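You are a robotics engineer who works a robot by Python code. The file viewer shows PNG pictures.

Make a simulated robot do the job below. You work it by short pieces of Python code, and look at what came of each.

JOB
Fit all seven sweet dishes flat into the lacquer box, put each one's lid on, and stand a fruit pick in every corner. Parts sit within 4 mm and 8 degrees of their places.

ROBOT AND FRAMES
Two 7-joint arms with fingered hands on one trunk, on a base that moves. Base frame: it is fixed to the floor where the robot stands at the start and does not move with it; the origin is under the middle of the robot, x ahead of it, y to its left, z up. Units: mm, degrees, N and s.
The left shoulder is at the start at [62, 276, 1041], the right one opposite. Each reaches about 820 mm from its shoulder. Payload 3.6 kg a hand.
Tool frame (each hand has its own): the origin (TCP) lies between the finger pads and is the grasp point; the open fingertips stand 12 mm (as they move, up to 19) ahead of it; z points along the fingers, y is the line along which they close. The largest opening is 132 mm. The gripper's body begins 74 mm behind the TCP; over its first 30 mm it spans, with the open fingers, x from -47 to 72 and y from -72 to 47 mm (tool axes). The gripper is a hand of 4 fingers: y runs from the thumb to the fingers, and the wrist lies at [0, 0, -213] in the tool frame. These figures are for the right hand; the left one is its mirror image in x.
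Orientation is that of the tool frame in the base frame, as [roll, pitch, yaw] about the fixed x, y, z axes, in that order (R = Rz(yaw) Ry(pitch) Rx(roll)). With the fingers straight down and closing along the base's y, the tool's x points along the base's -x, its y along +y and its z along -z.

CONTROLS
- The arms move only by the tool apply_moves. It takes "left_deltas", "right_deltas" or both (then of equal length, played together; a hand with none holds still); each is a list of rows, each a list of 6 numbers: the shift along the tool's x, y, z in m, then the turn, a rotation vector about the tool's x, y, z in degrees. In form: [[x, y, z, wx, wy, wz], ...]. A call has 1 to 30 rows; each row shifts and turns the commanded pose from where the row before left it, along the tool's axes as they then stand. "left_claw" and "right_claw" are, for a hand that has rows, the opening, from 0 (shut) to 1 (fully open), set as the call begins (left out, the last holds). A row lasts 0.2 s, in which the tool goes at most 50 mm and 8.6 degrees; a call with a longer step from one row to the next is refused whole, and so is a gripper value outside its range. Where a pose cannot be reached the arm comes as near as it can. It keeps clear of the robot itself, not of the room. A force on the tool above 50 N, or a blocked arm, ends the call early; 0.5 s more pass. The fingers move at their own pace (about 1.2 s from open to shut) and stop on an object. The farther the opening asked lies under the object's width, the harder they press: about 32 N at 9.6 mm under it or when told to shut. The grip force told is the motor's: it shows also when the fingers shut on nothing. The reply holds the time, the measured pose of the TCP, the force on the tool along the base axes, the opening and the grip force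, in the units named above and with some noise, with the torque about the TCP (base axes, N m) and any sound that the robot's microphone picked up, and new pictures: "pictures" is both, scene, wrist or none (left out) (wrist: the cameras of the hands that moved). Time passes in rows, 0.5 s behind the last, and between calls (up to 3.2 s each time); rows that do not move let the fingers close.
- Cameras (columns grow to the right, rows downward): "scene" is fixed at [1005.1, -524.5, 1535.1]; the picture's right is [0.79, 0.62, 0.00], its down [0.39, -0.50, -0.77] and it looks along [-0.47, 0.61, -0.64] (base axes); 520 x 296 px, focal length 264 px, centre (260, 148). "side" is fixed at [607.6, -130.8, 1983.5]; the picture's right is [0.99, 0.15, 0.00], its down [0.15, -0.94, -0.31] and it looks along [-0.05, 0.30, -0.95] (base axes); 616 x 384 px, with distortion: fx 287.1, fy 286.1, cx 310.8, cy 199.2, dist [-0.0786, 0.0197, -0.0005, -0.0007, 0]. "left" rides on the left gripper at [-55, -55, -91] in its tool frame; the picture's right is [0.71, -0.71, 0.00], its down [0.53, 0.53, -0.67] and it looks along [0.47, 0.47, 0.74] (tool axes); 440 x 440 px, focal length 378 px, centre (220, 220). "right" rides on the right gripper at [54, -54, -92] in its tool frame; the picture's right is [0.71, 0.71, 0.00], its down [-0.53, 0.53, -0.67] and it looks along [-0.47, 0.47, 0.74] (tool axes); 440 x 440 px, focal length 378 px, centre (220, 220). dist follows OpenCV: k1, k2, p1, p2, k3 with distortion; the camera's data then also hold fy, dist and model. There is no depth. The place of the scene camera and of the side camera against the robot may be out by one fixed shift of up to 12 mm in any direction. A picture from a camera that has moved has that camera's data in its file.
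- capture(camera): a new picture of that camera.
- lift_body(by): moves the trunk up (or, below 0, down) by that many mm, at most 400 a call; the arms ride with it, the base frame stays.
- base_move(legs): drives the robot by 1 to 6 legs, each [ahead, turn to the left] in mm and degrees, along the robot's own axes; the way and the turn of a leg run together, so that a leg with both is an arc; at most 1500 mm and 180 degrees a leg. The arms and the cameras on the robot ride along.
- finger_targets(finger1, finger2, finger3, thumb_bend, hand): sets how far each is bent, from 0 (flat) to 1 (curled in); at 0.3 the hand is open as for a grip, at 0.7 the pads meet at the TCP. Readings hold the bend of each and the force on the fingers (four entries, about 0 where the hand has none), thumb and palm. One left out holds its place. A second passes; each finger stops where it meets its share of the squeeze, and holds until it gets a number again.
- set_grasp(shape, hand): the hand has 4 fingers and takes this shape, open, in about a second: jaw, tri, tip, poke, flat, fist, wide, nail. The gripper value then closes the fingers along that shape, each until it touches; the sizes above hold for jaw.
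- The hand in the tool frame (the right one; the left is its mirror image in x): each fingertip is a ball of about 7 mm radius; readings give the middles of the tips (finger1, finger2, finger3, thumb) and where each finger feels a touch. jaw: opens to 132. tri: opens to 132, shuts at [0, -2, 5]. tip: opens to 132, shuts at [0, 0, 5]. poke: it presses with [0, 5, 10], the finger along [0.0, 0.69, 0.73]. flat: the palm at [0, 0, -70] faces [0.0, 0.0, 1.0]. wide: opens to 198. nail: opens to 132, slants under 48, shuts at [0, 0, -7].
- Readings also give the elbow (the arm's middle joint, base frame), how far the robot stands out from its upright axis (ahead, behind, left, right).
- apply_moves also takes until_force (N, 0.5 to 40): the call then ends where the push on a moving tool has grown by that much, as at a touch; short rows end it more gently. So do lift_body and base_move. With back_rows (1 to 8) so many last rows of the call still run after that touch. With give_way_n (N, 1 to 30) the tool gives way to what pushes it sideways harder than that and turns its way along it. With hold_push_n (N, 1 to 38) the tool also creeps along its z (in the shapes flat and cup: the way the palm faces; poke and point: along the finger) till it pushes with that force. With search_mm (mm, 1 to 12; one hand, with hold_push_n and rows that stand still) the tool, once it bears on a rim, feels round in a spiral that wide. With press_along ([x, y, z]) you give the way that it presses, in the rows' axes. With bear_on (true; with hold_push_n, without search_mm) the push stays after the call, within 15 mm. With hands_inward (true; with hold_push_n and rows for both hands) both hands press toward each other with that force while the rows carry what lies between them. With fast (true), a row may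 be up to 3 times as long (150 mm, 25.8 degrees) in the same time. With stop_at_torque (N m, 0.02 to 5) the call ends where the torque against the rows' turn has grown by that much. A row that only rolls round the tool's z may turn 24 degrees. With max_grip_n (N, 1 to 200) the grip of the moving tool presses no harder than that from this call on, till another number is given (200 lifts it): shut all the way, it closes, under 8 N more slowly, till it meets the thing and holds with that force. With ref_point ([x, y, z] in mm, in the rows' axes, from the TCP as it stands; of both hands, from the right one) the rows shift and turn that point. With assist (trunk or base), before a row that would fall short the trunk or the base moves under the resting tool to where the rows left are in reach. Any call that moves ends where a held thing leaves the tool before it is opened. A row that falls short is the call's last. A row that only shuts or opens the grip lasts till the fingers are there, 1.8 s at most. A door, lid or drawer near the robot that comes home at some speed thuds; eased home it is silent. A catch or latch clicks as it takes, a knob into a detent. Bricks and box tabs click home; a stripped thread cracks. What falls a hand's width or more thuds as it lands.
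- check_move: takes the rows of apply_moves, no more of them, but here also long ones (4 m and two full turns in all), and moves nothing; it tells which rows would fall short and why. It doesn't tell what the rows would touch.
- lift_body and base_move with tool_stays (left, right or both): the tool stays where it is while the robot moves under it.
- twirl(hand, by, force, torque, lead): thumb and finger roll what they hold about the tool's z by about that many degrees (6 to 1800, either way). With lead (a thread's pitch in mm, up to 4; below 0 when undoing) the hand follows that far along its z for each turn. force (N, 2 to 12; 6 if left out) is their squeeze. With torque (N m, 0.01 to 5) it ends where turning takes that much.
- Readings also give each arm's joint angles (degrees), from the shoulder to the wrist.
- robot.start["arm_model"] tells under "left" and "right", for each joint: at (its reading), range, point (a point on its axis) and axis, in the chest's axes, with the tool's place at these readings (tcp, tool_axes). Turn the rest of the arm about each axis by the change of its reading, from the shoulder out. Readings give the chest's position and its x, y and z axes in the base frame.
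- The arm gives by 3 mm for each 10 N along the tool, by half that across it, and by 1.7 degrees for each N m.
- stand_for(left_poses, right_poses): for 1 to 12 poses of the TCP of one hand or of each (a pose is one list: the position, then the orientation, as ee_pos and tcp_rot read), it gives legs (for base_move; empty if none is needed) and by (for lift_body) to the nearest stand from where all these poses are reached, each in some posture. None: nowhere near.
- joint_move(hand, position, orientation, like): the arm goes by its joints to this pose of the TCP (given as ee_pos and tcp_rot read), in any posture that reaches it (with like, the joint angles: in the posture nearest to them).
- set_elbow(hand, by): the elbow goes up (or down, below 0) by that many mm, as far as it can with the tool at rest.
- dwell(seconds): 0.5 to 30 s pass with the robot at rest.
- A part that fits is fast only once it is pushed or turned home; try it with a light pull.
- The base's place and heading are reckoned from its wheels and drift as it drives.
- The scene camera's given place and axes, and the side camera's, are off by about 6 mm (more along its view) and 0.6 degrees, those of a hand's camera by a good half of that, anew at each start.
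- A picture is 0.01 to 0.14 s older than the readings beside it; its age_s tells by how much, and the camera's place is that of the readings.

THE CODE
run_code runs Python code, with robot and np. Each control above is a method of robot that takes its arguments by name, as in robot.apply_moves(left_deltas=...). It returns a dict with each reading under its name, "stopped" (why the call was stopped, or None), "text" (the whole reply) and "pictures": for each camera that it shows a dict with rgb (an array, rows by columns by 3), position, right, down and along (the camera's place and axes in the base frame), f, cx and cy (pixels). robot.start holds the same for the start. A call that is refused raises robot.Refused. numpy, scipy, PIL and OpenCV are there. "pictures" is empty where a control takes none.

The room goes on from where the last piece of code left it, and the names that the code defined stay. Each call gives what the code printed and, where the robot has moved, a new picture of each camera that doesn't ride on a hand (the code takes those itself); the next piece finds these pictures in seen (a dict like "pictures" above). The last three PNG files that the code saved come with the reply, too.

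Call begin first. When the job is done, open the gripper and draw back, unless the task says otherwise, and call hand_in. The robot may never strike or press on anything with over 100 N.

Request:
begin()

```text
The code runs in /workdir/runs/start0.
time: 0.0
left_ee_pos: [352.4, 284.5, 1056.2]
left_tcp_rot: [180.0, -0.1, -180.0]
left_contact_force: [-0.5, -1.0, -0.5]
left_ft_torque: [-0.02, 0.02, -0.03]
left_grip_width: 131.9
left_grip_force: 0.0
left_shape: jaw
left_bend: [0.3, 0.3, 0.3, 0.3]
left_finger forces: [0.0, 0.0, 0.1, 0.0, 0.0, 0.0]
left_fingertips: [[-71.9, 0.4, 4.5], [0.0, 72.7, 5.2], [73.0, -0.1, 5.0], [-0.3, -73.0, 4.7]]
left_joint angles: [94.4, 77.3, -42.8, 115.5, -58.4, 115.2, -19.8]
left_elbow: [242.5, 514.7, 1132.4]
right_ee_pos: [417.3, -34.7, 1159.2]
right_tcp_rot: [-179.9, -0.2, -180.0]
right_contact_force: [-0.3, -0.1, 1.1]
right_ft_torque: [-0.01, 0.02, -0.01]
right_grip_width: 131.8
right_grip_force: 0.2
right_shape: jaw
right_bend: [0.3, 0.3, 0.3, 0.3]
right_finger forces: [0.0, 0.1, 0.1, 0.0, 0.0, 0.1]
right_fingertips: [[71.5, 0.1, 5.1], [0.1, 71.6, 4.8], [-72.3, -0.4, 5.4], [-0.3, -73.0, 4.7]]
right_joint angles: [128.6, 32.7, -65.3, 65.4, 119.2, -115.2, -18.8]
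right_elbow: [312.7, -268.1, 1239.5]
trunk travel left (down, up): [-300.0, 376.0]
robot x, y, heading: [2.9, 4.1, 0.2]
stands out: [497.0, 250.0, 585.0, 347.0]
chest position: [21.8, -0.6, 1023.2]
chest axes: [[0.9954, 0.0, -0.0963], [0.0, 1.0, 0.0], [0.0963, 0.0, 0.9954]]
at 0 s; pictures: scene, side
```

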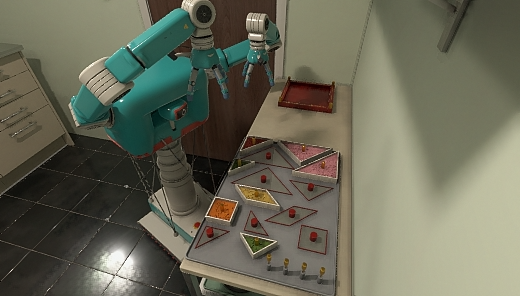

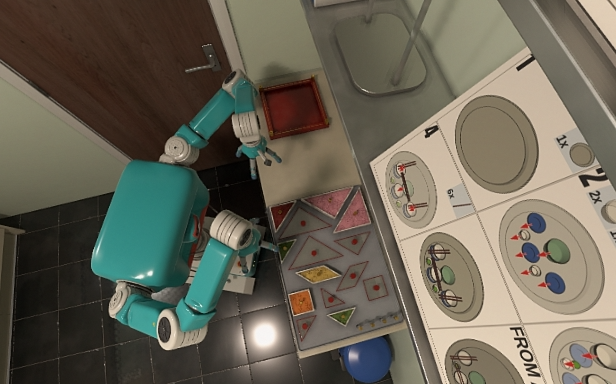

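```python
from PIL import Image
import cv2, json
print(robot.start.keys())
print(robot.start['arm_model'])
for k,v in robot.start['pictures'].items():
    print(k,{a:b for a,b in v.items() if a!='rgb'})
def save(img,name,scale=1,crop=None):
    if isinstance(img,dict): img=img['rgb']
    im=Image.fromarray(np.asarray(img).astype(np.uint8))
    if crop: im=im.crop(crop)
    if scale!=1: im=im.resize((int(im.width*scale),int(im.height*scale)),Image.LANCZOS)
    im.save(name)
save(robot.start['pictures']['scene'],'a.png',4,(160,60,380,296))
save(robot.start['pictures']['side'],'b.png',3,(230,30,616,384))
r=robot.capture(camera='left'); print(r.keys())
r2=robot.capture(camera='right')
L=r['pictures']['left'];R=r2['pictures']['right']
print({a:b for a,b in L.items() if a!='rgb'})
save(np.hstack([L['rgb'],R['rgb']]),'c.png',1.7)
```

```text
dict_keys(['stopped', 'text', 'time', 'left_ee_pos', 'left_tcp_rot', 'left_contact_force', 'left_ft_torque', 'left_grip_width', 'left_grip_force', 'left_shape', 'left_bend', 'left_finger forces', 'left_fingertips', 'left_joint angles', 'left_elbow', 'right_ee_pos', 'right_tcp_rot', 'right_contact_force', 'right_ft_torque', 'right_grip_width', 'right_grip_force', 'right_shape', 'right_bend', 'right_finger forces', 'right_fingertips', 'right_joint angles', 'right_elbow', 'trunk travel left (down, up)', 'robot x, y, heading', 'stands out', 'chest position', 'chest axes', 'pictures', 'arm_model'])
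{'left': {'at': [94.36, 77.27, -42.75, 115.51, -58.44, 115.22, -19.8], 'range': [[-66.0, 170.0], [-23.0, 147.0], [-147.0, 147.0], [2.0, 144.0], [-164.0, 164.0], [-115.0, 115.0], [-172.0, 172.0]], 'point': [[18.9, 214.5, 1.4], [38.9, 276.2, 22.1], [85.5, 352.6, 49.5], [209.5, 514.9, 132.2], [253.6, 451.0, 189.8], [305.4, 284.4, 278.7], [310.7, 284.4, 224.0]], 'axis': [[0.0003, -0.9553, -0.2956], [-0.0769, -0.2947, 0.9525], [-0.4971, -0.8168, -0.2929], [0.6868, -0.1641, -0.708], [-0.2645, 0.851, -0.4538], [0.9363, 0.3393, 0.0905], [-0.0963, 0.0001, 0.9954]], 'slides': [False, False, False, False, False, False, False], 'tcp': [325.9, 284.3, 66.8], 'tool_axes': [[-0.9954, -0.0006, -0.0963], [-0.0006, 1.0, -0.0002], [0.0963, -0.0001, -0.9954]]}, 'right': {'at': [128.61, 32.69, -65.29, 65.41, 119.22, -115.22, -18.78], 'range': [[-66.0, 170.0], [-23.0, 147.0], [-147.0, 147.0], [2.0, 144.0], [-164.0, 164.0], [-115.0, 115.0], [-172.0, 172.0]], 'point': [[18.9, -214.6, 1.4], [34.6, -273.0, 32.6], [105.0, -280.3, 93.8], [267.3, -268.7, 242.5], [311.0, -203.7, 299.1], [359.6, -35.9, 387.7], [364.8, -35.9, 332.9]], 'axis': [[-0.0003, -0.9554, 0.2955], [0.6247, -0.2309, -0.746], [0.7524, -0.0776, 0.6541], [-0.6548, -0.1957, 0.73], [0.2482, 0.8567, 0.4523], [0.9427, -0.3211, 0.0908], [0.096, 0.0003, -0.9954]], 'slides': [False, False, False, False, False, False, False], 'tcp': [380.0, -35.9, 175.8], 'tool_axes': [[-0.9954, -0.0009, -0.096], [-0.0009, 1.0, 0.0002], [0.096, 0.0003, -0.9954]]}}
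scene {'position': array([1005.1, -524.5, 1535.1]), 'right': array([0.7884, 0.6152, 0.    ]), 'down': array([ 0.3919, -0.5023, -0.7708]), 'along': array([-0.4742,  0.6077, -0.6371]), 'f': 264.2, 'cx': 260.0, 'cy': 148.0, 'age_s': 0.048}
right {'position': array([ 362.5,  -91.6, 1251. ]), 'right': array([-0.7076,  0.7066,  0.0014]), 'down': array([0.5268, 0.5263, 0.6675]), 'along': array([ 0.4709,  0.4731, -0.7446]), 'f': 378.1, 'cx': 220.0, 'cy': 220.0, 'age_s': 0.037}
left {'position': array([ 405.7,  228.2, 1147.3]), 'right': array([-0.7071, -0.7071,  0.0012]), 'down': array([-0.5248,  0.5259,  0.6694]), 'along': array([-0.4739,  0.4727, -0.743 ]), 'f': 378.1, 'cx': 220.0, 'cy': 220.0, 'age_s': 0.028}
side {'position': array([ 607.6, -130.8, 1983.5]), 'right': array([0.9882, 0.1534, 0.    ]), 'down': array([ 0.146 , -0.9406, -0.3065]), 'along': array([-0.047 ,  0.3029, -0.9519]), 'f': 287.1, 'cx': 310.8, 'cy': 199.2, 'fy': 286.1, 'dist': array([-0.0786,  0.0197, -0.0005, -0.0007,  0.    ]), 'model': 'radial', 'age_s': 0.043}
dict_keys(['stopped', 'text', 'taken', 'pictures'])
{'position': array([ 405.7,  228.2, 1147.3]), 'right': array([-0.7071, -0.7071,  0.0012]), 'down': array([-0.5248,  0.5259,  0.6694]), 'along': array([-0.4739,  0.4727, -0.743 ]), 'f': 378.1, 'cx': 220.0, 'cy': 220.0, 'age_s': 0.028}
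at 0 s; pictures: a.png, b.png, c.png
```

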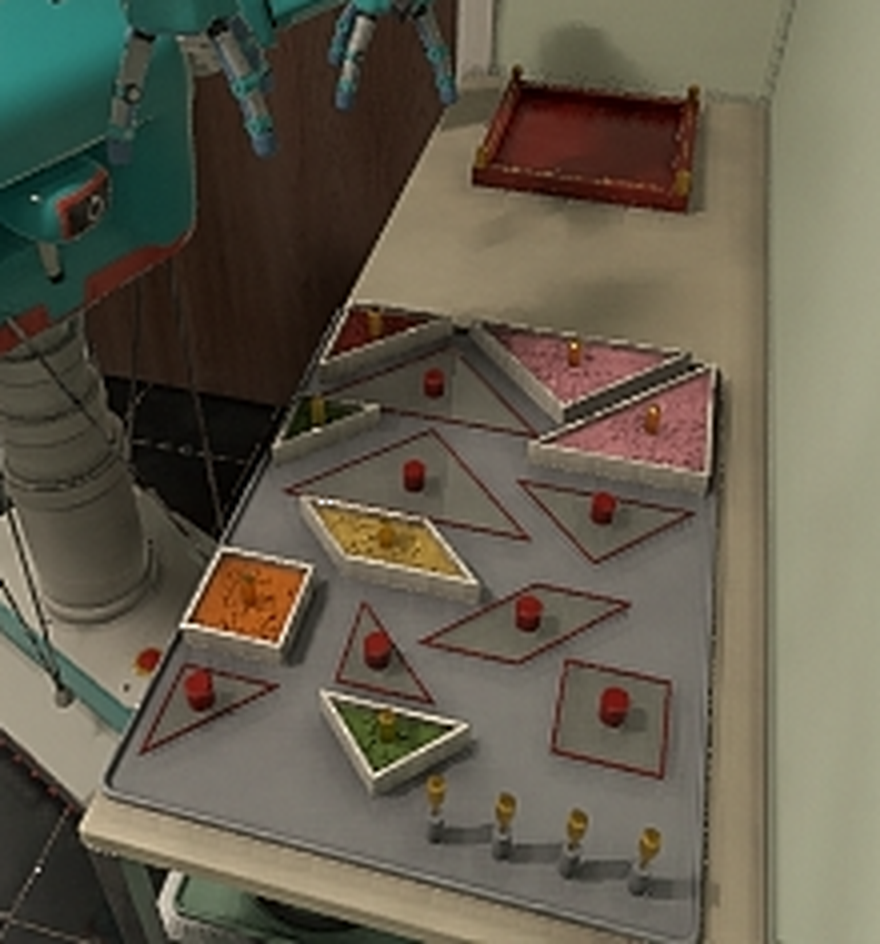

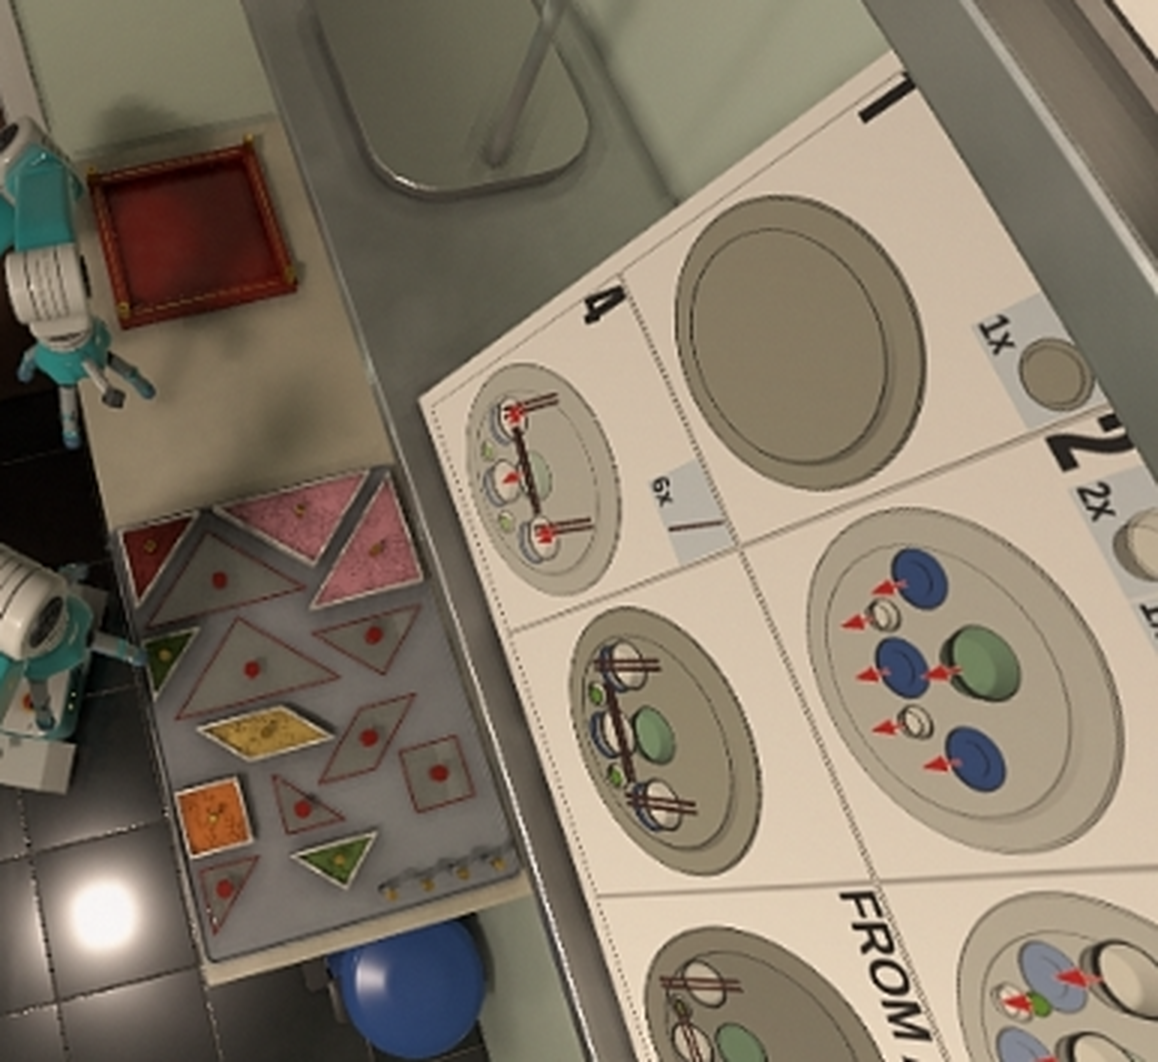

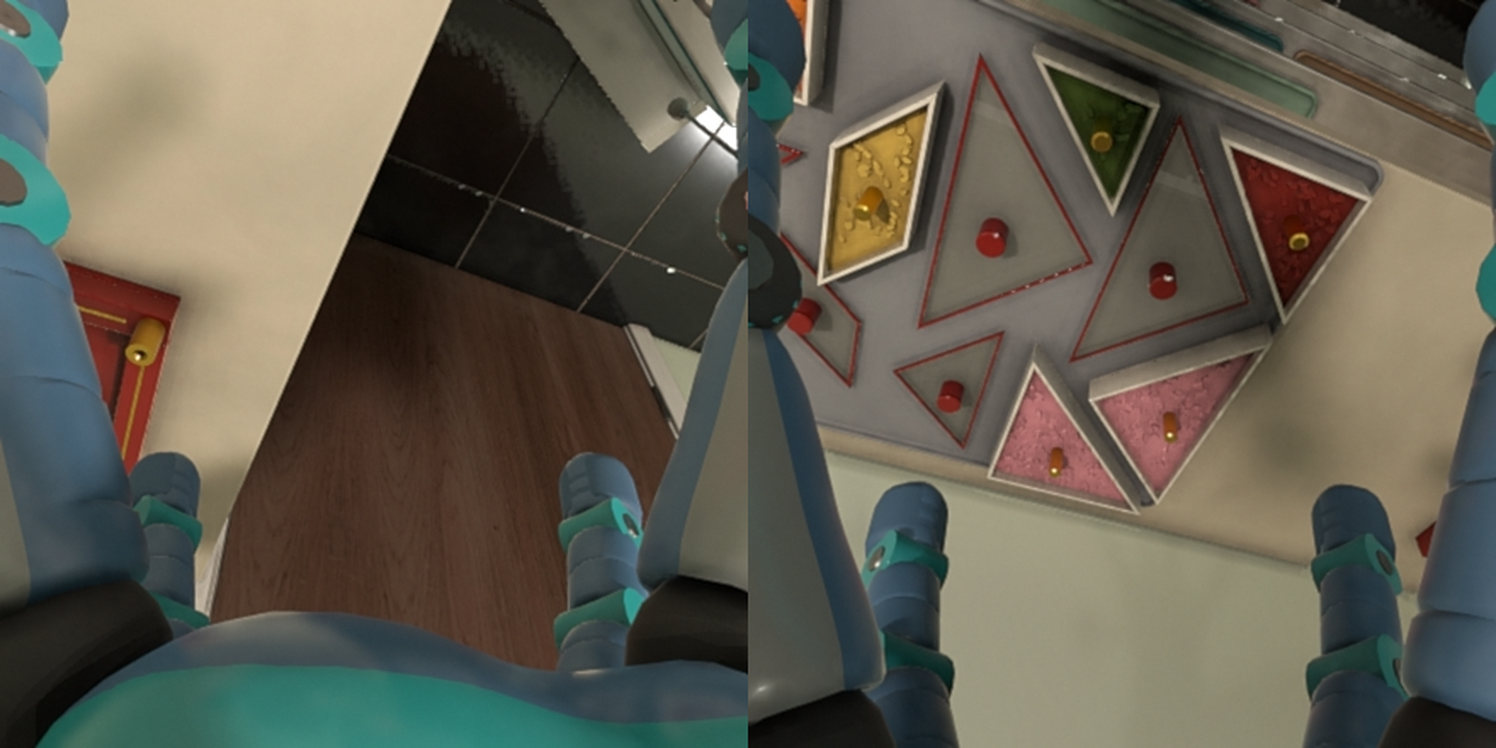

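```python
from scipy.spatial.transform import Rotation as Rot
import pickle
def camR(c): return np.array([c['right'],c['down'],c['along']],float)
def Kd(c):
    K=np.array([[c['f'],0,c['cx']],[0,c.get('fy',c['f']),c['cy']],[0,0,1.]]); d=np.array(c.get('dist',np.zeros(5)),float)
    return K,d
def proj(c,P):
    P=np.atleast_2d(np.asarray(P,float)); X=(P-np.asarray(c['position']))@camR(c).T
    K,d=Kd(c); x=X[:,0]/X[:,2]; y=X[:,1]/X[:,2]
    r2=x*x+y*y; k=1+d[0]*r2+d[1]*r2*r2+d[4]*r2**3
    xd=x*k+2*d[2]*x*y+d[3]*(r2+2*x*x); yd=y*k+d[2]*(r2+2*y*y)+2*d[3]*x*y
    return np.stack([K[0,0]*xd+K[0,2],K[1,1]*yd+K[1,2]],1)
def ray(c,uv):
    K,d=Kd(c); p=cv2.undistortPoints(np.array(uv,float).reshape(-1,1,2),K,d).reshape(-1,2)
    v=np.c_[p,np.ones(len(p))]@camR(c); return v/np.linalg.norm(v,axis=1,keepdims=True)
def onz(c,uv,z):
    v=ray(c,uv); o=np.asarray(c['position']); t=(z-o[2])/v[:,2]; return o+v*t[:,None]
def tri(obs):
    A=np.zeros((3,3));b=np.zeros(3)
    for c,uv in obs:
        v=ray(c,uv)[0];M=np.eye(3)-np.outer(v,v);A+=M;b+=M@np.asarray(c['position'])
    P=np.linalg.solve(A,b)
    return P,[np.round(proj(c,P)[0]-uv,1) for c,uv in obs]
S0=robot.start['pictures']['scene'];D0=robot.start['pictures']['side'];R0=R;L0=L
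def s_(x,y): return (160+x/4,60+y/4)
def d_(x,y): return (230+x/3,30+y/3)
def r_(x,y): return ((x-748)/1.7,y/1.7)
def l_(x,y): return (x/1.7,y/1.7)
print('lid big1 knob',tri([(S0,s_(414,470)),(D0,d_(252,668)),(R0,r_(991,241))]))
print('lid big1 corner',tri([(S0,s_(434,430)),(D0,d_(241,618)),(R0,r_(1092,262))]))
print('lid big1 corner',tri([(S0,s_(286,492)),(D0,d_(177,719)),(R0,r_(981,55))]))
print('lid big1 corner',tri([(S0,s_(529,539)),(D0,d_(340,677)),(R0,r_(920,326))]))
print('pink corner',tri([(S0,s_(717,366)),(D0,d_(389,469)),(R0,r_(1139,513))]))
print('pink corner',tri([(S0,s_(529,444)),(D0,d_(310,609)),(R0,r_(1033,358))]))
print('pink corner',tri([(S0,s_(708,474)),(D0,d_(423,581)),(R0,r_(989,477))]))
print('pink post',tri([(S0,s_(654,409)),(D0,d_(379,547)),(R0,r_(1055,470))]))
print('box sock',tri([(S0,s_(481,150)),(D0,d_(124,308)),(L0,l_(139,354))]))
print('box sock',tri([(S0,s_(684,174)),(D0,d_(290,271))]))
print('box sock',tri([(S0,s_(694,89)),(D0,d_(250,141))]))
print('box sock',tri([(S0,s_(517,68)),(D0,d_(93,174))]))
print('pick',tri([(S0,s_(436,780)),(D0,d_(391,892))]))
print('pick',tri([(S0,s_(651,832)),(D0,d_(498,863))]))
print('table corner',tri([(S0,s_(80,828)),(D0,d_(207,983))]))
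```

```text
lid big1 knob (array([599.2467157 ,  13.74518386, 837.93381465]), [array([-0.4,  0.1]), array([0.3, 0.3]), array([1.5, 1.2])])
lid big1 corner (array([571.4416247 ,  83.84988883, 817.84492984]), [array([-0.2,  0.3]), array([-0.2, -0.3]), array([-0.7,  0.8])])
lid big1 corner (array([510.59600927, -65.51816217, 816.69168601]), [array([-0.7,  0.2]), array([0.2, 0.2]), array([1.8, 2.9])])
lid big1 corner (array([717.90733556,  23.95343393, 818.93103229]), [array([-0.6,  0. ]), array([ 0.4, -0.1]), array([0.3, 0.2])])
pink corner (array([751.48538368, 324.56069526, 836.27768578]), [array([-0.5, -0.4]), array([ 0.8, -0.1]), array([ 0., -1.])])
pink corner (array([664.1668001 , 105.70102785, 838.48627396]), [array([-0.5,  0.2]), array([ 0.3, -0.1]), array([0.3, 0.6])])
pink corner (array([812.50177972, 169.71706913, 841.8331386 ]), [array([-0.8, -0. ]), array([ 0.6, -0.8]), array([-1.1, -0.7])])
pink post (array([742.91377011, 200.13613353, 858.64696892]), [array([-0.1,  0.3]), array([-0.2, -0.1]), array([-0. ,  0.6])])
box sock (array([329.666558  , 508.7499763 , 856.45862219]), [array([-0.5,  0.6]), array([0. , 0.5]), array([-4.2,  4.6])])
box sock (array([567.64686368, 611.38629941, 861.76195104]), [array([-0.5,  0.1]), array([ 0.5, -0.3])])
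box sock (array([469.47480121, 846.57547258, 859.07853304]), [array([-0.2,  0. ]), array([ 0.2, -0.1])])
box sock (array([233.86002448, 742.38532925, 862.36954118]), [array([-0.3,  0. ]), array([ 0.3, -0.2])])
pick (array([ 804.40761763, -230.73994829,  877.62149653]), [array([-0.4,  0. ]), array([ 0.3, -0.2])])
pick (array([ 930.59027012, -178.47216867,  881.44493666]), [array([-1.2,  0. ]), array([ 0.8, -0.4])])
table corner (array([ 602.66024434, -379.51603764,  798.46285994]), [array([-0.5,  0.1]), array([ 0.3, -0.3])])
at 0 s; pictures: none, as the robot has not moved
```

```python
def ortho(c,z,x0,x1,y0,y1,res=1.0,th=0.0,org=(0,0),grid=None):
    # picture: columns along +u, rows along -v ; (u,v) frame turned by th about org
    us=np.arange(x0,x1,res);vs=np.arange(y1,y0,-res)
    U,V=np.meshgrid(us,vs);t=np.radians(th)
    X=org[0]+U*np.cos(t)-V*np.sin(t);Y=org[1]+U*np.sin(t)+V*np.cos(t)
    P=np.stack([X.ravel(),Y.ravel(),np.full(X.size,z)],1)
    uv=proj(c,P).astype(np.float32)
    dep=(P-np.asarray(c['position']))@np.asarray(c['along']); uv[dep<=1]=-100
    im=cv2.remap(np.ascontiguousarray(c['rgb']),uv[:,0].reshape(X.shape),uv[:,1].reshape(X.shape),cv2.INTER_CUBIC)
    if grid:
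        for u in np.arange(np.ceil(x0/grid)*grid,x1,grid):
            k=int(round((u-x0)/res)); cv2.line(im,(k,0),(k,8),(255,255,0),1); cv2.putText(im,str(int(u)),(k+2,20),0,0.4,(255,255,0),1)
            for v in np.arange(np.ceil(y0/grid)*grid,y1,grid):
                j=int(round((y1-v)/res)); cv2.drawMarker(im,(k,j),(0,255,255),cv2.MARKER_CROSS,5,1)
        for v in np.arange(np.ceil(y0/grid)*grid,y1,grid):
            j=int(round((y1-v)/res)); cv2.putText(im,str(int(v)),(2,j-2),0,0.4,(255,255,0),1)
    return im
a=ortho(D0,820,100,1100,-500,1000,1.2,grid=100);b=ortho(S0,820,100,1100,-500,1000,1.2,grid=100)
save(np.hstack([a,b]),'a.png')
```

```text
at 0 s; pictures: a.png
```

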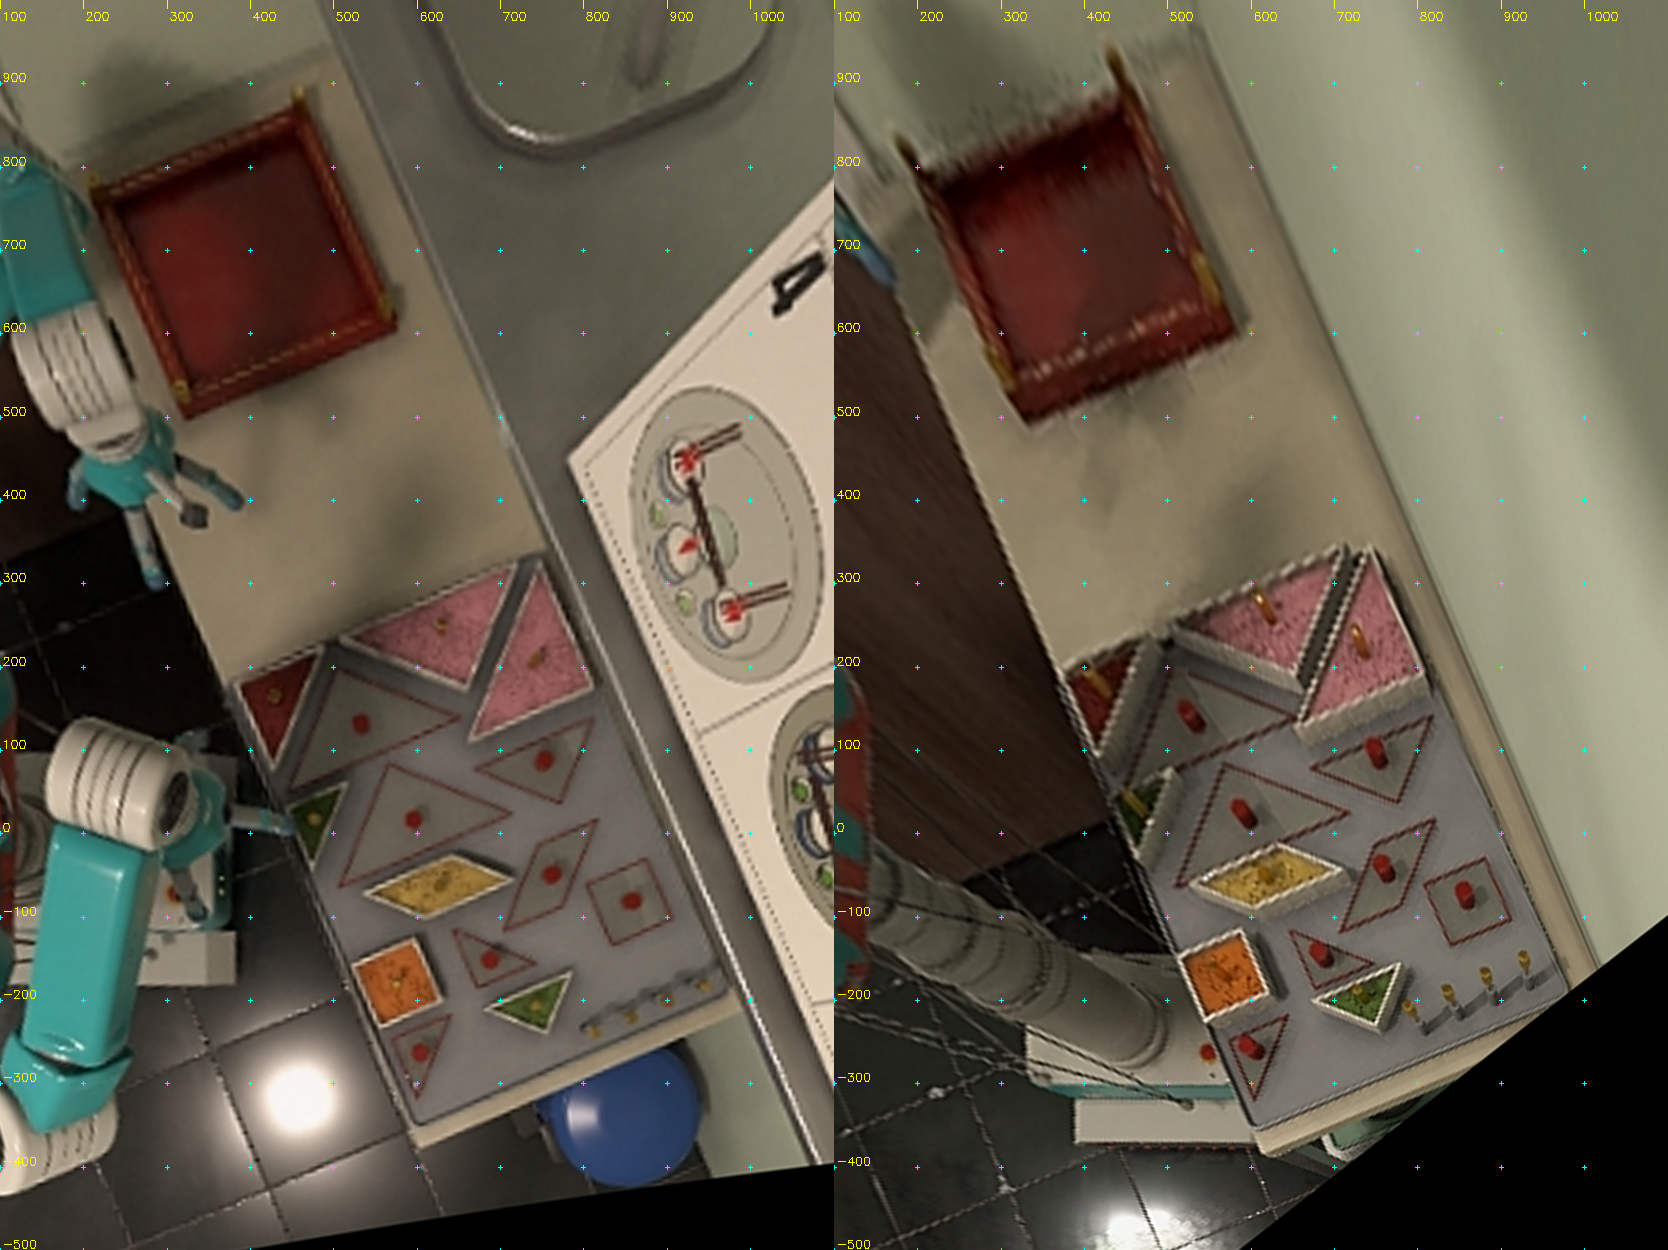

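```python
import time, os
print(os.cpu_count(), cv2.__version__)
ST={k:v for k,v in robot.start.items()}
def upd(r):
    for k,v in r.items():
        if k not in('pictures',): ST[k]=v
    return r
def eul(e): return Rot.from_euler('xyz',e,degrees=True).as_matrix()
def toeul(M): return Rot.from_matrix(M).as_euler('xyz',degrees=True)
def pose(h): return np.array(ST[h+'_ee_pos'],float),eul(ST[h+'_tcp_rot'])
def Rz(a): return Rot.from_euler('z',a,degrees=True).as_matrix()
DOWN=np.diag([-1.,1,-1])
def dn(yaw): return Rz(yaw)@DOWN
def yawof(M):
    return np.degrees(np.arctan2(-M[0,1],M[1,1]))
def rows_between(p0,R0,p1,R1,step=40,astep=7.5,nmin=1):
    rv=Rot.from_matrix(R0.T@R1).as_rotvec()
    n=int(max(nmin,np.ceil(np.linalg.norm(p1-p0)/step),np.ceil(np.degrees(np.linalg.norm(rv))/astep)))
    rows=[];Rc=R0.copy();dR=Rot.from_rotvec(rv/n).as_matrix()
    for i in range(n):
        rows.append(list(Rc.T@(p1-p0)/n/1000)+list(np.degrees(rv/n)));Rc=Rc@dR
    return [[float(x) for x in r] for r in rows]
AM=robot.start['arm_model']
def fk(h,q,full=False):
    m=AM[h];T=np.eye(4);pts=[]
    for i in range(7):
        a=np.array(m['axis'][i]);a=a/np.linalg.norm(a);p=np.array(m['point'][i])
        pts.append(T[:3,:3]@p+T[:3,3])
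        Ri=Rot.from_rotvec(a*np.radians(q[i]-m['at'][i])).as_matrix();Ti=np.eye(4);Ti[:3,:3]=Ri;Ti[:3,3]=p-Ri@p;T=T@Ti
    P=T[:3,:3]@np.array(m['tcp'])+T[:3,3];M=T[:3,:3]@np.array(m['tool_axes']).T
    return (P,M,np.array(pts)) if full else (P,M)
for h in('left','right'):
    P,M=fk(h,ST[h+'_joint angles']);C=np.array(ST['chest axes']).T
    print(C@P+ST['chest position'],toeul(C@M),ST[h+'_ee_pos'])
TH=23.3
def uv2(u,v,z): return Rz(TH)@np.array([u,v,z],float)
for nm,P in dict(picks=[930,-178,900],pink=[743,200,855],box=[400,677,855],smalllid=[600,-260,840]).items():
    print(nm,Rz(-TH)@P)
print(robot.stand_for(right_poses=[[930,-178,880,180,0,180],[600,-260,840,180,0,180],[743,200,855,180,0,180]]))
print(onz(D0,[d_(77,745),d_(68,792),d_(105,590),d_(0,785)],200))
save(S0,'a.png',3)
save(D0,'b.png',3,(0,0,400,384))
```

```text
2 4.12.0
[ 352.55556461  283.72653508 1058.37876617] [-1.79981305e+02 -2.26863224e-02 -1.79945394e+02] [352.4, 284.5, 1056.2]
[ 417.18510042  -36.55782921 1161.5523921 ] [ 1.79967184e+02 -3.49830366e-03 -1.79962284e+02] [417.3, -34.7, 1159.2]
picks [ 783.74803519 -531.34077326  900.        ]
pink [ 761.51476185 -110.20103214  855.        ]
box [635.16285777 463.56999914 855.        ]
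smalllid [ 448.22599814 -476.12336069  840.        ]
{'stopped': None, 'text': 'legs: [[0.0, -45.0], [212.1, 0.0], [0.0, 135.0]]\nby: 0.0', 'legs': [[0.0, -45.0], [212.1, 0.0], [0.0, 135.0]], 'by': 0.0, 'pictures': {}}
[[ 267.85591661 -112.47469923  200.        ]
 [ 268.72462577 -205.12173895  200.        ]
 [ 260.54655233  210.51816515  200.        ]
 [ 131.26006502 -214.34331768  200.        ]]
at 0 s; pictures: scene, side, a.png, b.png
```

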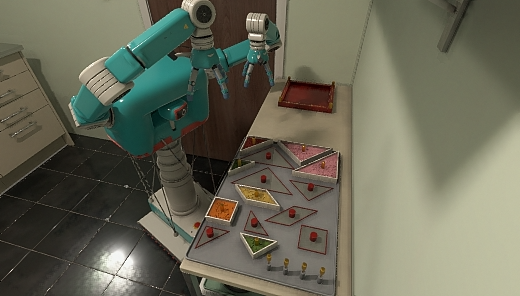

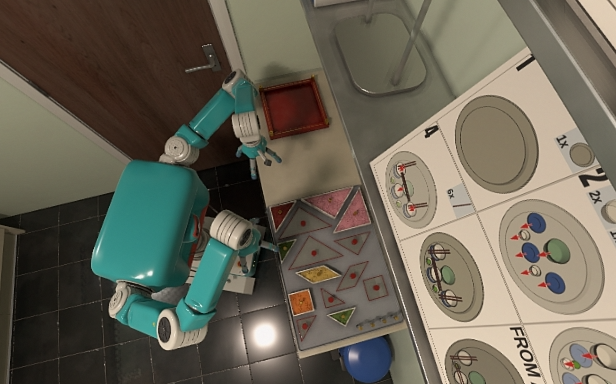

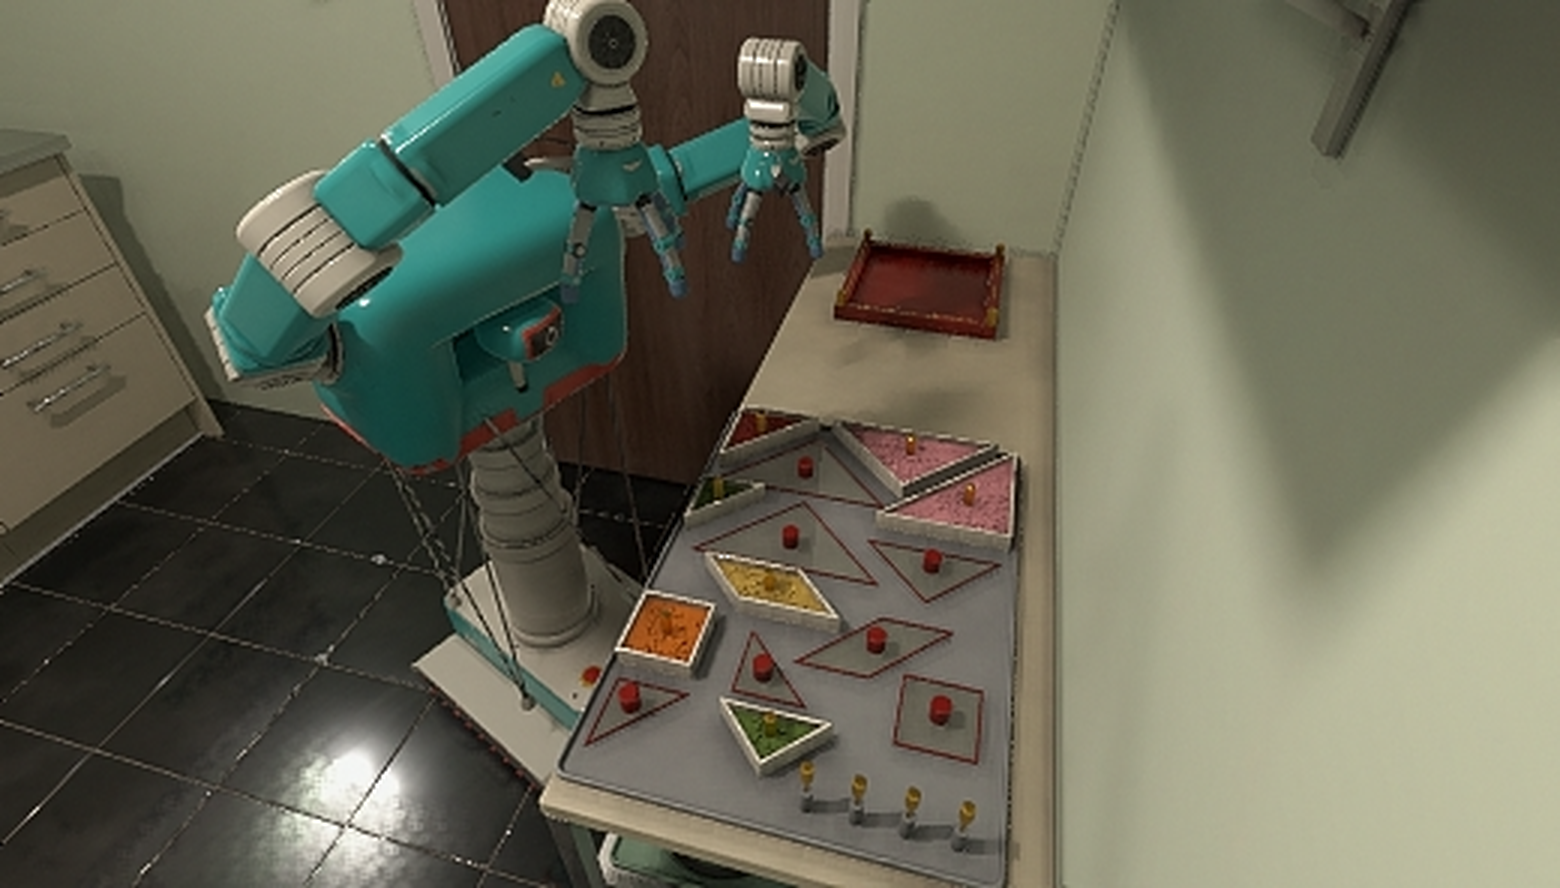

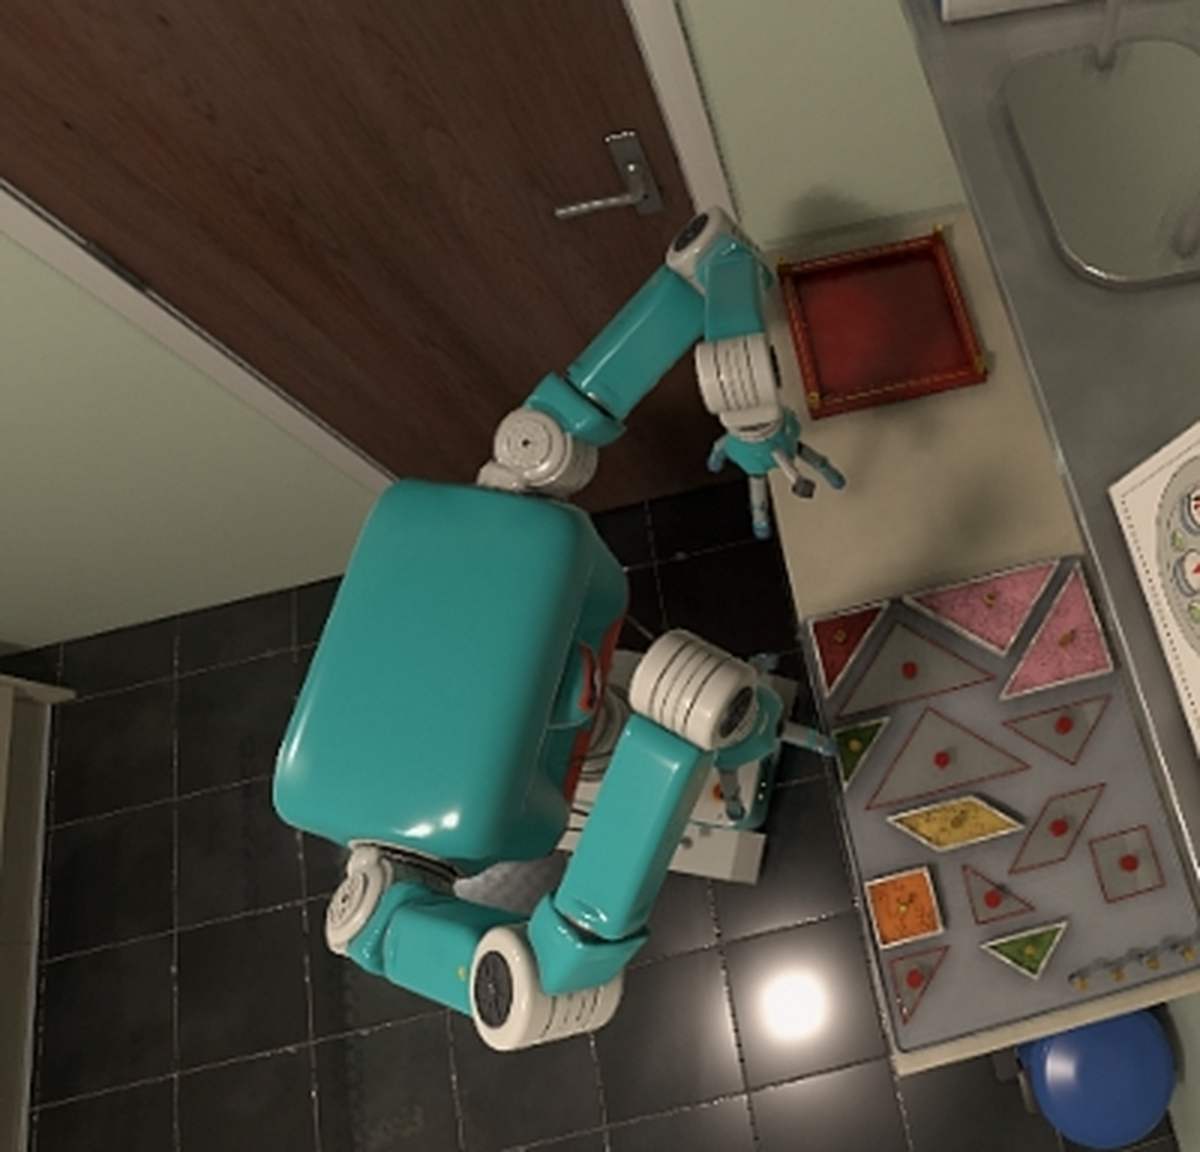

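```python
def touv(P): return (Rz(-TH)@np.asarray(P,float).T).T
def onplane(c,uv,n,d):
    v=ray(c,uv);o=np.asarray(c['position']);t=(d-o@n)/(v@n);return o+v*t[:,None]
nu=Rz(TH)@[1,0,0];nv=Rz(TH)@[0,1,0]
print('wall foot',touv(onz(S0,[(1057/3,260/3),(1058/3,860/3)],812)))
print('end wall',touv(onz(S0,[(1050/3,252/3),(850/3,238/3)],812)),touv(onz(D0,[(960/3,205/3),(760/3,245/3)],812)))
print('bracket',touv(onplane(S0,[(1330/3,155/3),(1400/3,5/3)],nu,870)))
print('door floor',touv(onz(D0,[(600/3,515/3),(740/3,482/3),(100/3,632/3)],0)))
print('handle',touv(onplane(D0,[(560/3,213/3),(640/3,197/3)],nv,610)))
print('cabinet',touv(onz(D0,[(50/3,720/3),(40/3,1100/3)],50)))
C=np.array(ST['chest axes']).T
for q in ([0,10,0,10,0,0,0],[0,0,0,10,0,0,0],[-20,10,0,60,0,0,0],[-20,10,0,60,0,40,0],[-30,10,0,110,0,80,0],[-30,10,0,110,0,-80,0]):
    P,M,pts=fk('left',q,True);print(q,(C@P+ST['chest position']).round(),toeul(C@M).round(),(C@pts[3]+ST['chest position']).round(),(C@pts[5]+ST['chest position']).round())
```

```text
wall foot [[ 882.19756043  663.11061402  812.        ]
 [ 874.50058067 -524.55081575  812.        ]]
end wall [[868.74314654 696.15239288 812.        ]
 [464.6415582  657.51804572 812.        ]] [[823.06063408 676.89288487 812.        ]
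 [476.76132139 680.11281694 812.        ]]
bracket [[ 870.         -455.48213445 1403.44335124]
 [ 870.         -459.34396907 1466.42117546]]
door floor [[  -92.03155829   680.71819666     0.        ]
 [  270.00129888   680.04697282     0.        ]
 [-1400.94458302   695.30564624     0.        ]]
handle [[ 221.7815417   610.         1038.45378316]
 [ 334.20338049  610.         1035.32972297]]
cabinet [[-1468.51452739   470.61398569    50.        ]
 [-1446.76219979  -373.30141588    50.        ]]
[0, 10, 0, 10, 0, 0, 0] [ 52. 423. 220.] [176. -10.  89.] [ 40. 336. 714.] [ 35. 386. 429.]
[0, 0, 0, 10, 0, 0, 0] [ 50. 282. 208.] [175.   0.  90.] [ 40. 282. 709.] [ 34. 282. 420.]
[-20, 10, 0, 60, 0, 0, 0] [189. 419. 315.] [145. -11.  91.] [-73. 333. 735.] [ 68. 383. 486.]
[-20, 10, 0, 60, 0, 40, 0] [273. 399. 432.] [105. -11.  91.] [-73. 333. 735.] [ 68. 383. 486.]
[-30, 10, 0, 110, 0, 80, 0] [236. 326. 849.] [ 25. -11.  93.] [-125.  327.  758.] [145. 359. 659.]
[-30, 10, 0, 110, 0, -80, 0] [126. 400. 451.] [-175.  -11.   93.] [-125.  327.  758.] [145. 359. 659.]
at 0 s; pictures: none, as the robot has not moved
```

```python
def path_rows(h,wps,step=40,astep=7.5,start=None):
    p,M=start if start is not None else pose(h);rows=[]
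    for P1,M1 in wps:
        P1=np.array(P1,float);rows+=rows_between(p,M,P1,M1,step,astep);p,M=P1,M1
    return rows
rows=path_rows('left',[([200,380,1000],dn(-20)),([150,380,800],dn(-50)),([130,350,560],dn(-80))])
print(len(rows));r=robot.check_move(left_deltas=rows);print(r['text'])
```

```text
18
left hand would fall short: row 6, 7, 8, 9, 10, 11, 12, 13, 14, 15, 16, 17, 18 (row 6: joint 2, 4 at its end (1 is at the shoulder); short by 21.0 mm and 3.0 degrees; another posture of the arm reaches the last pose; with assist the robot looks for a place from which the rows are in reach)
left fingertips at the last pose, as now bent (base frame): [[143.0, 278.0, 556.0], [202.0, 362.0, 556.0], [117.0, 421.0, 556.0], [58.0, 337.0, 556.0]]
at 0 s; pictures: scene, side
```

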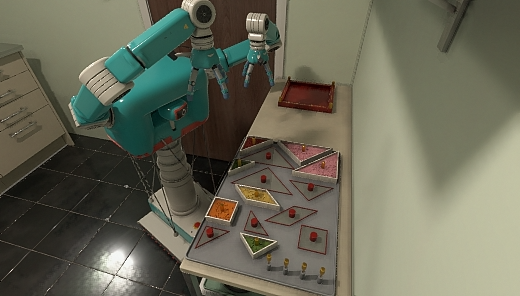

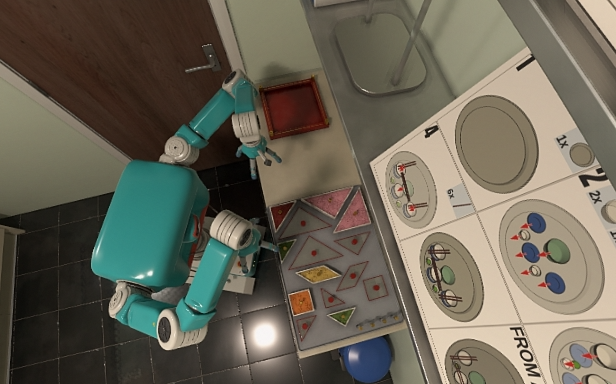

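```python
def show(h='right',r=None):
    r=r or ST
    print(h,'t',r['time'],'pos',r[h+'_ee_pos'],'rot',r[h+'_tcp_rot'],'F',r[h+'_contact_force'],'w',r[h+'_grip_width'],'g',r[h+'_grip_force'],'q',r[h+'_joint angles'],'elb',r[h+'_elbow'],'stop',r.get('stopped'))
r=upd(robot.lift_body(by=130));print(r['text'])
r=upd(robot.base_move(legs=[[0,23.1],[-300,0]]));print(r['text'])
```

```text
time: 2.1
left_ee_pos: [353.8, 285.2, 1184.2]
left_tcp_rot: [180.0, -0.2, -180.0]
left_contact_force: [-0.7, -0.8, -0.8]
left_ft_torque: [-0.01, -0.05, 0.01]
left_grip_width: 131.9
left_grip_force: 0.0
left_shape: jaw
left_bend: [0.3, 0.3, 0.3, 0.3]
left_finger forces: [0.0, 0.1, 0.0, 0.0, 0.0, 0.0]
left_fingertips: [[-71.9, 0.4, 4.5], [0.0, 72.7, 5.2], [73.0, -0.1, 5.0], [-0.3, -73.0, 4.7]]
left_joint angles: [91.1, 74.9, -44.5, 112.6, -60.6, 115.3, -22.1]
left_elbow: [232.8, 512.5, 1261.7]
right_ee_pos: [417.3, -35.1, 1287.9]
right_tcp_rot: [-179.9, -0.3, 179.9]
right_contact_force: [0.2, -0.1, 0.3]
right_ft_torque: [-0.03, -0.01, 0.01]
right_grip_width: 131.8
right_grip_force: 0.1
right_shape: jaw
right_bend: [0.3, 0.3, 0.3, 0.3]
right_finger forces: [0.0, 0.1, 0.0, 0.1, 0.1, 0.0]
right_fingertips: [[71.5, 0.1, 5.1], [0.1, 71.6, 4.8], [-72.3, -0.4, 5.4], [-0.3, -73.0, 4.7]]
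right_joint angles: [125.3, 30.3, -66.5, 60.7, 118.4, -115.4, -22.7]
right_elbow: [296.4, -261.4, 1369.4]
trunk travel left (down, up): [-430.0, 246.0]
robot x, y, heading: [2.9, 4.1, 0.2]
stands out: [498.0, 250.0, 581.0, 344.0]
chest position: [6.5, 0.9, 1150.7]
chest axes: [[0.9996, 0.0, -0.0289], [0.0, 1.0, -0.0001], [0.0289, 0.0001, 0.9996]]
time: 6.0
left_ee_pos: [-52.2, 279.5, 1185.4]
left_tcp_rot: [-179.8, -0.1, -157.1]
left_contact_force: [-0.9, 0.0, -0.6]
left_ft_torque: [0.02, 0.01, -0.04]
left_grip_width: 131.9
left_grip_force: 0.0
left_shape: jaw
left_bend: [0.3, 0.3, 0.3, 0.3]
left_finger forces: [0.0, 0.0, 0.0, 0.0, 0.0, 0.1]
left_fingertips: [[-71.9, 0.4, 4.5], [0.0, 72.7, 5.2], [73.0, -0.1, 5.0], [-0.3, -73.0, 4.7]]
left_joint angles: [91.3, 74.7, -44.5, 112.5, -60.5, 115.4, -21.9]
left_elbow: [-254.5, 440.2, 1264.6]
right_ee_pos: [131.7, 10.3, 1289.0]
right_tcp_rot: [-179.9, -0.2, -157.1]
right_contact_force: [1.1, 0.3, -0.5]
right_ft_torque: [0.01, 0.0, -0.02]
right_grip_width: 131.8
right_grip_force: 0.0
right_shape: jaw
right_bend: [0.3, 0.3, 0.3, 0.3]
right_finger forces: [0.0, 0.0, 0.0, 0.1, 0.1, 0.0]
right_fingertips: [[71.5, 0.1, 5.1], [0.1, 71.6, 4.8], [-72.3, -0.4, 5.4], [-0.3, -73.0, 4.7]]
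right_joint angles: [125.3, 30.3, -66.4, 60.5, 118.2, -115.5, -22.8]
right_elbow: [103.1, -248.5, 1368.3]
trunk travel left (down, up): [-428.0, 248.0]
robot x, y, heading: [-265.4, -123.0, 22.9]
stands out: [499.0, 256.0, 581.0, 344.0]
chest position: [-260.3, -117.2, 1150.8]
chest axes: [[0.9213, 0.3879, -0.0292], [-0.388, 0.9216, 0.0001], [0.027, 0.0113, 0.9996]]
at 6 s; pictures: scene, side
```

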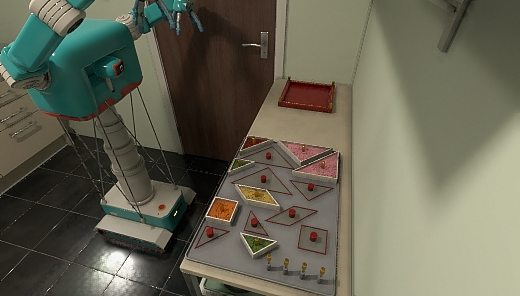

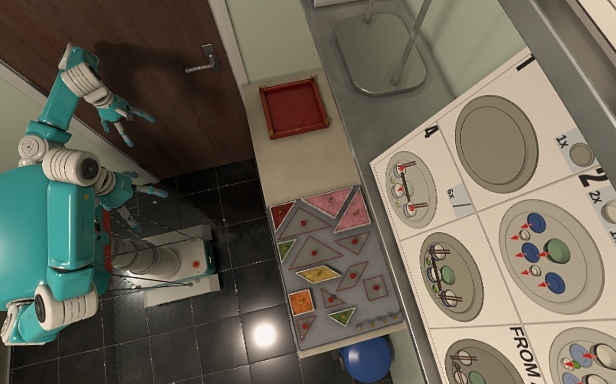

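```python
S1=seen['scene'];D1=seen['side']
def rb(x,y,z):
    X,Y,H=ST['robot x, y, heading'];return Rz(H)@np.array([x,y,z],float)+[X,Y,0]
H=ST['robot x, y, heading'][2]
rows=path_rows('left',[(rb(380,260,950),dn(H)),(rb(300,280,680),dn(H)),(rb(130,330,480),dn(H))])
r=robot.check_move(left_deltas=rows);print(len(rows),r['text']);print({k:v for k,v in r.items() if k not in('text','pictures')})
```

```text
21 every row is in reach
left fingertips at the last pose, as now bent (base frame): [[-209.0, 261.0, 476.0], [-304.0, 300.0, 476.0], [-343.0, 205.0, 476.0], [-248.0, 166.0, 476.0]]
{'stopped': None, 'every row is in reach': '', 'left fingertips at the last pose, as now bent (base frame)': [[-209.0, 261.0, 476.0], [-304.0, 300.0, 476.0], [-343.0, 205.0, 476.0], [-248.0, 166.0, 476.0]]}
at 6 s; pictures: scene, side
```

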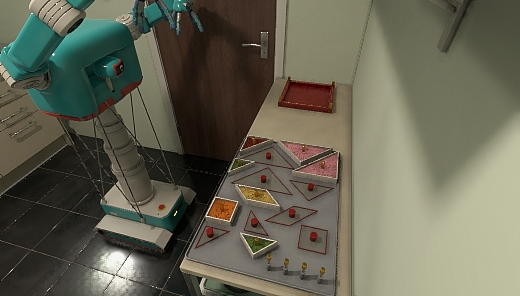

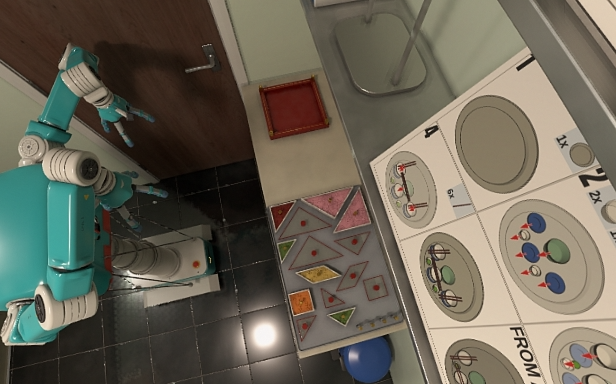

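```python
r=upd(robot.apply_moves(left_deltas=rows));show('left');print(ST['stands out'],ST['chest position'])
```

```text
left t 11.2 pos [-277.6, 234.0, 478.2] rot [-179.8, -0.1, -157.1] F [-1.1, -0.1, 0.9] w 131.9 g 0.1 q [14.0, 48.5, -90.2, 88.5, -162.0, 41.0, -9.4] elb [-372.6, 371.1, 931.8] stop None
[497.0, 259.0, 563.0, 344.0] [-263.0, -117.3, 1148.9]
at 11 s; pictures: scene, side
```

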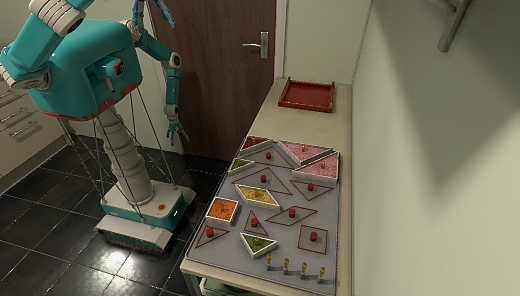

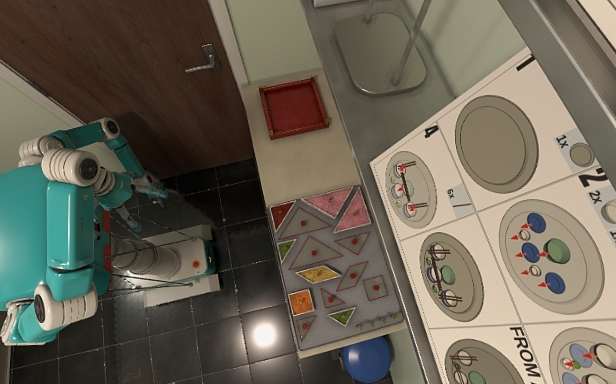

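```python
r=upd(robot.base_move(legs=[[315,0],[0,90.4]]));show();print(ST['robot x, y, heading'],touv(rb(0,0,0)),ST['stands out'])
```

```text
right t 18.0 pos [-85.1, 410.4, 1289.7] rot [180.0, 0.0, -63.6] F [0.1, -0.6, 0.3] w 131.8 g 0.0 q [125.4, 29.9, -66.4, 60.2, 118.2, -115.5, -22.8] elb [167.9, 400.7, 1365.8] stop None
[71.5, 20.6, 116.4] [73.81715362 -9.36150798  0.        ] [497.0, 257.0, 564.0, 343.0]
at 18 s; pictures: scene, side
```

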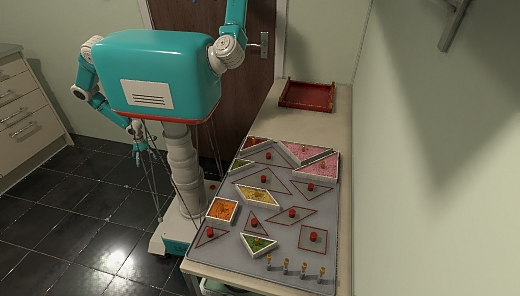

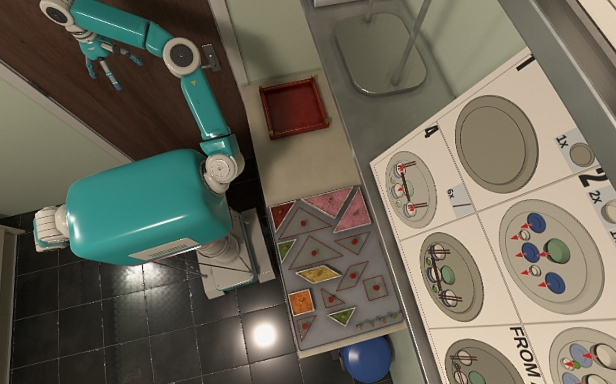

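```python
RT=Rz(-TH)
def tp():
    p,M=pose('right');return RT@p,RT@M
def base():
    X,Y,H=ST['robot x, y, heading'];p=RT@[X,Y,0];return np.array([p[0],p[1],H-TH])
def st():
    p,M=tp();tilt=Rot.from_matrix(M@dn(yawof(M)).T).as_rotvec(degrees=True)
    print('t',ST['time'],'p',p.round(1),'yaw %.1f'%yawof(M),'tilt',tilt[:2].round(1),'F',(RT@ST['right_contact_force']).round(1),'w',ST['right_grip_width'],'g',ST['right_grip_force'],'q',np.round(ST['right_joint angles']).astype(int),'elb',(RT@ST['right_elbow']).round(),'stop',ST.get('stopped'))
def trows(wps,step=40,astep=7.5): return path_rows('right',wps,step,astep,start=tp())
def chk(wps):
    rows=trows(wps,step=45,astep=8)
    if len(rows)>30: rows=trows(wps,step=100,astep=20)
    t=robot.check_move(right_deltas=rows)['text'].split('\n')[0];return t
print(chk([([380,330,1180],dn(50)),([560,200,1050],dn(0))]))
print(base())
```

```text
every row is in reach
[73.81715362 -9.36150798 93.1       ]
at 18 s; pictures: scene, side
```

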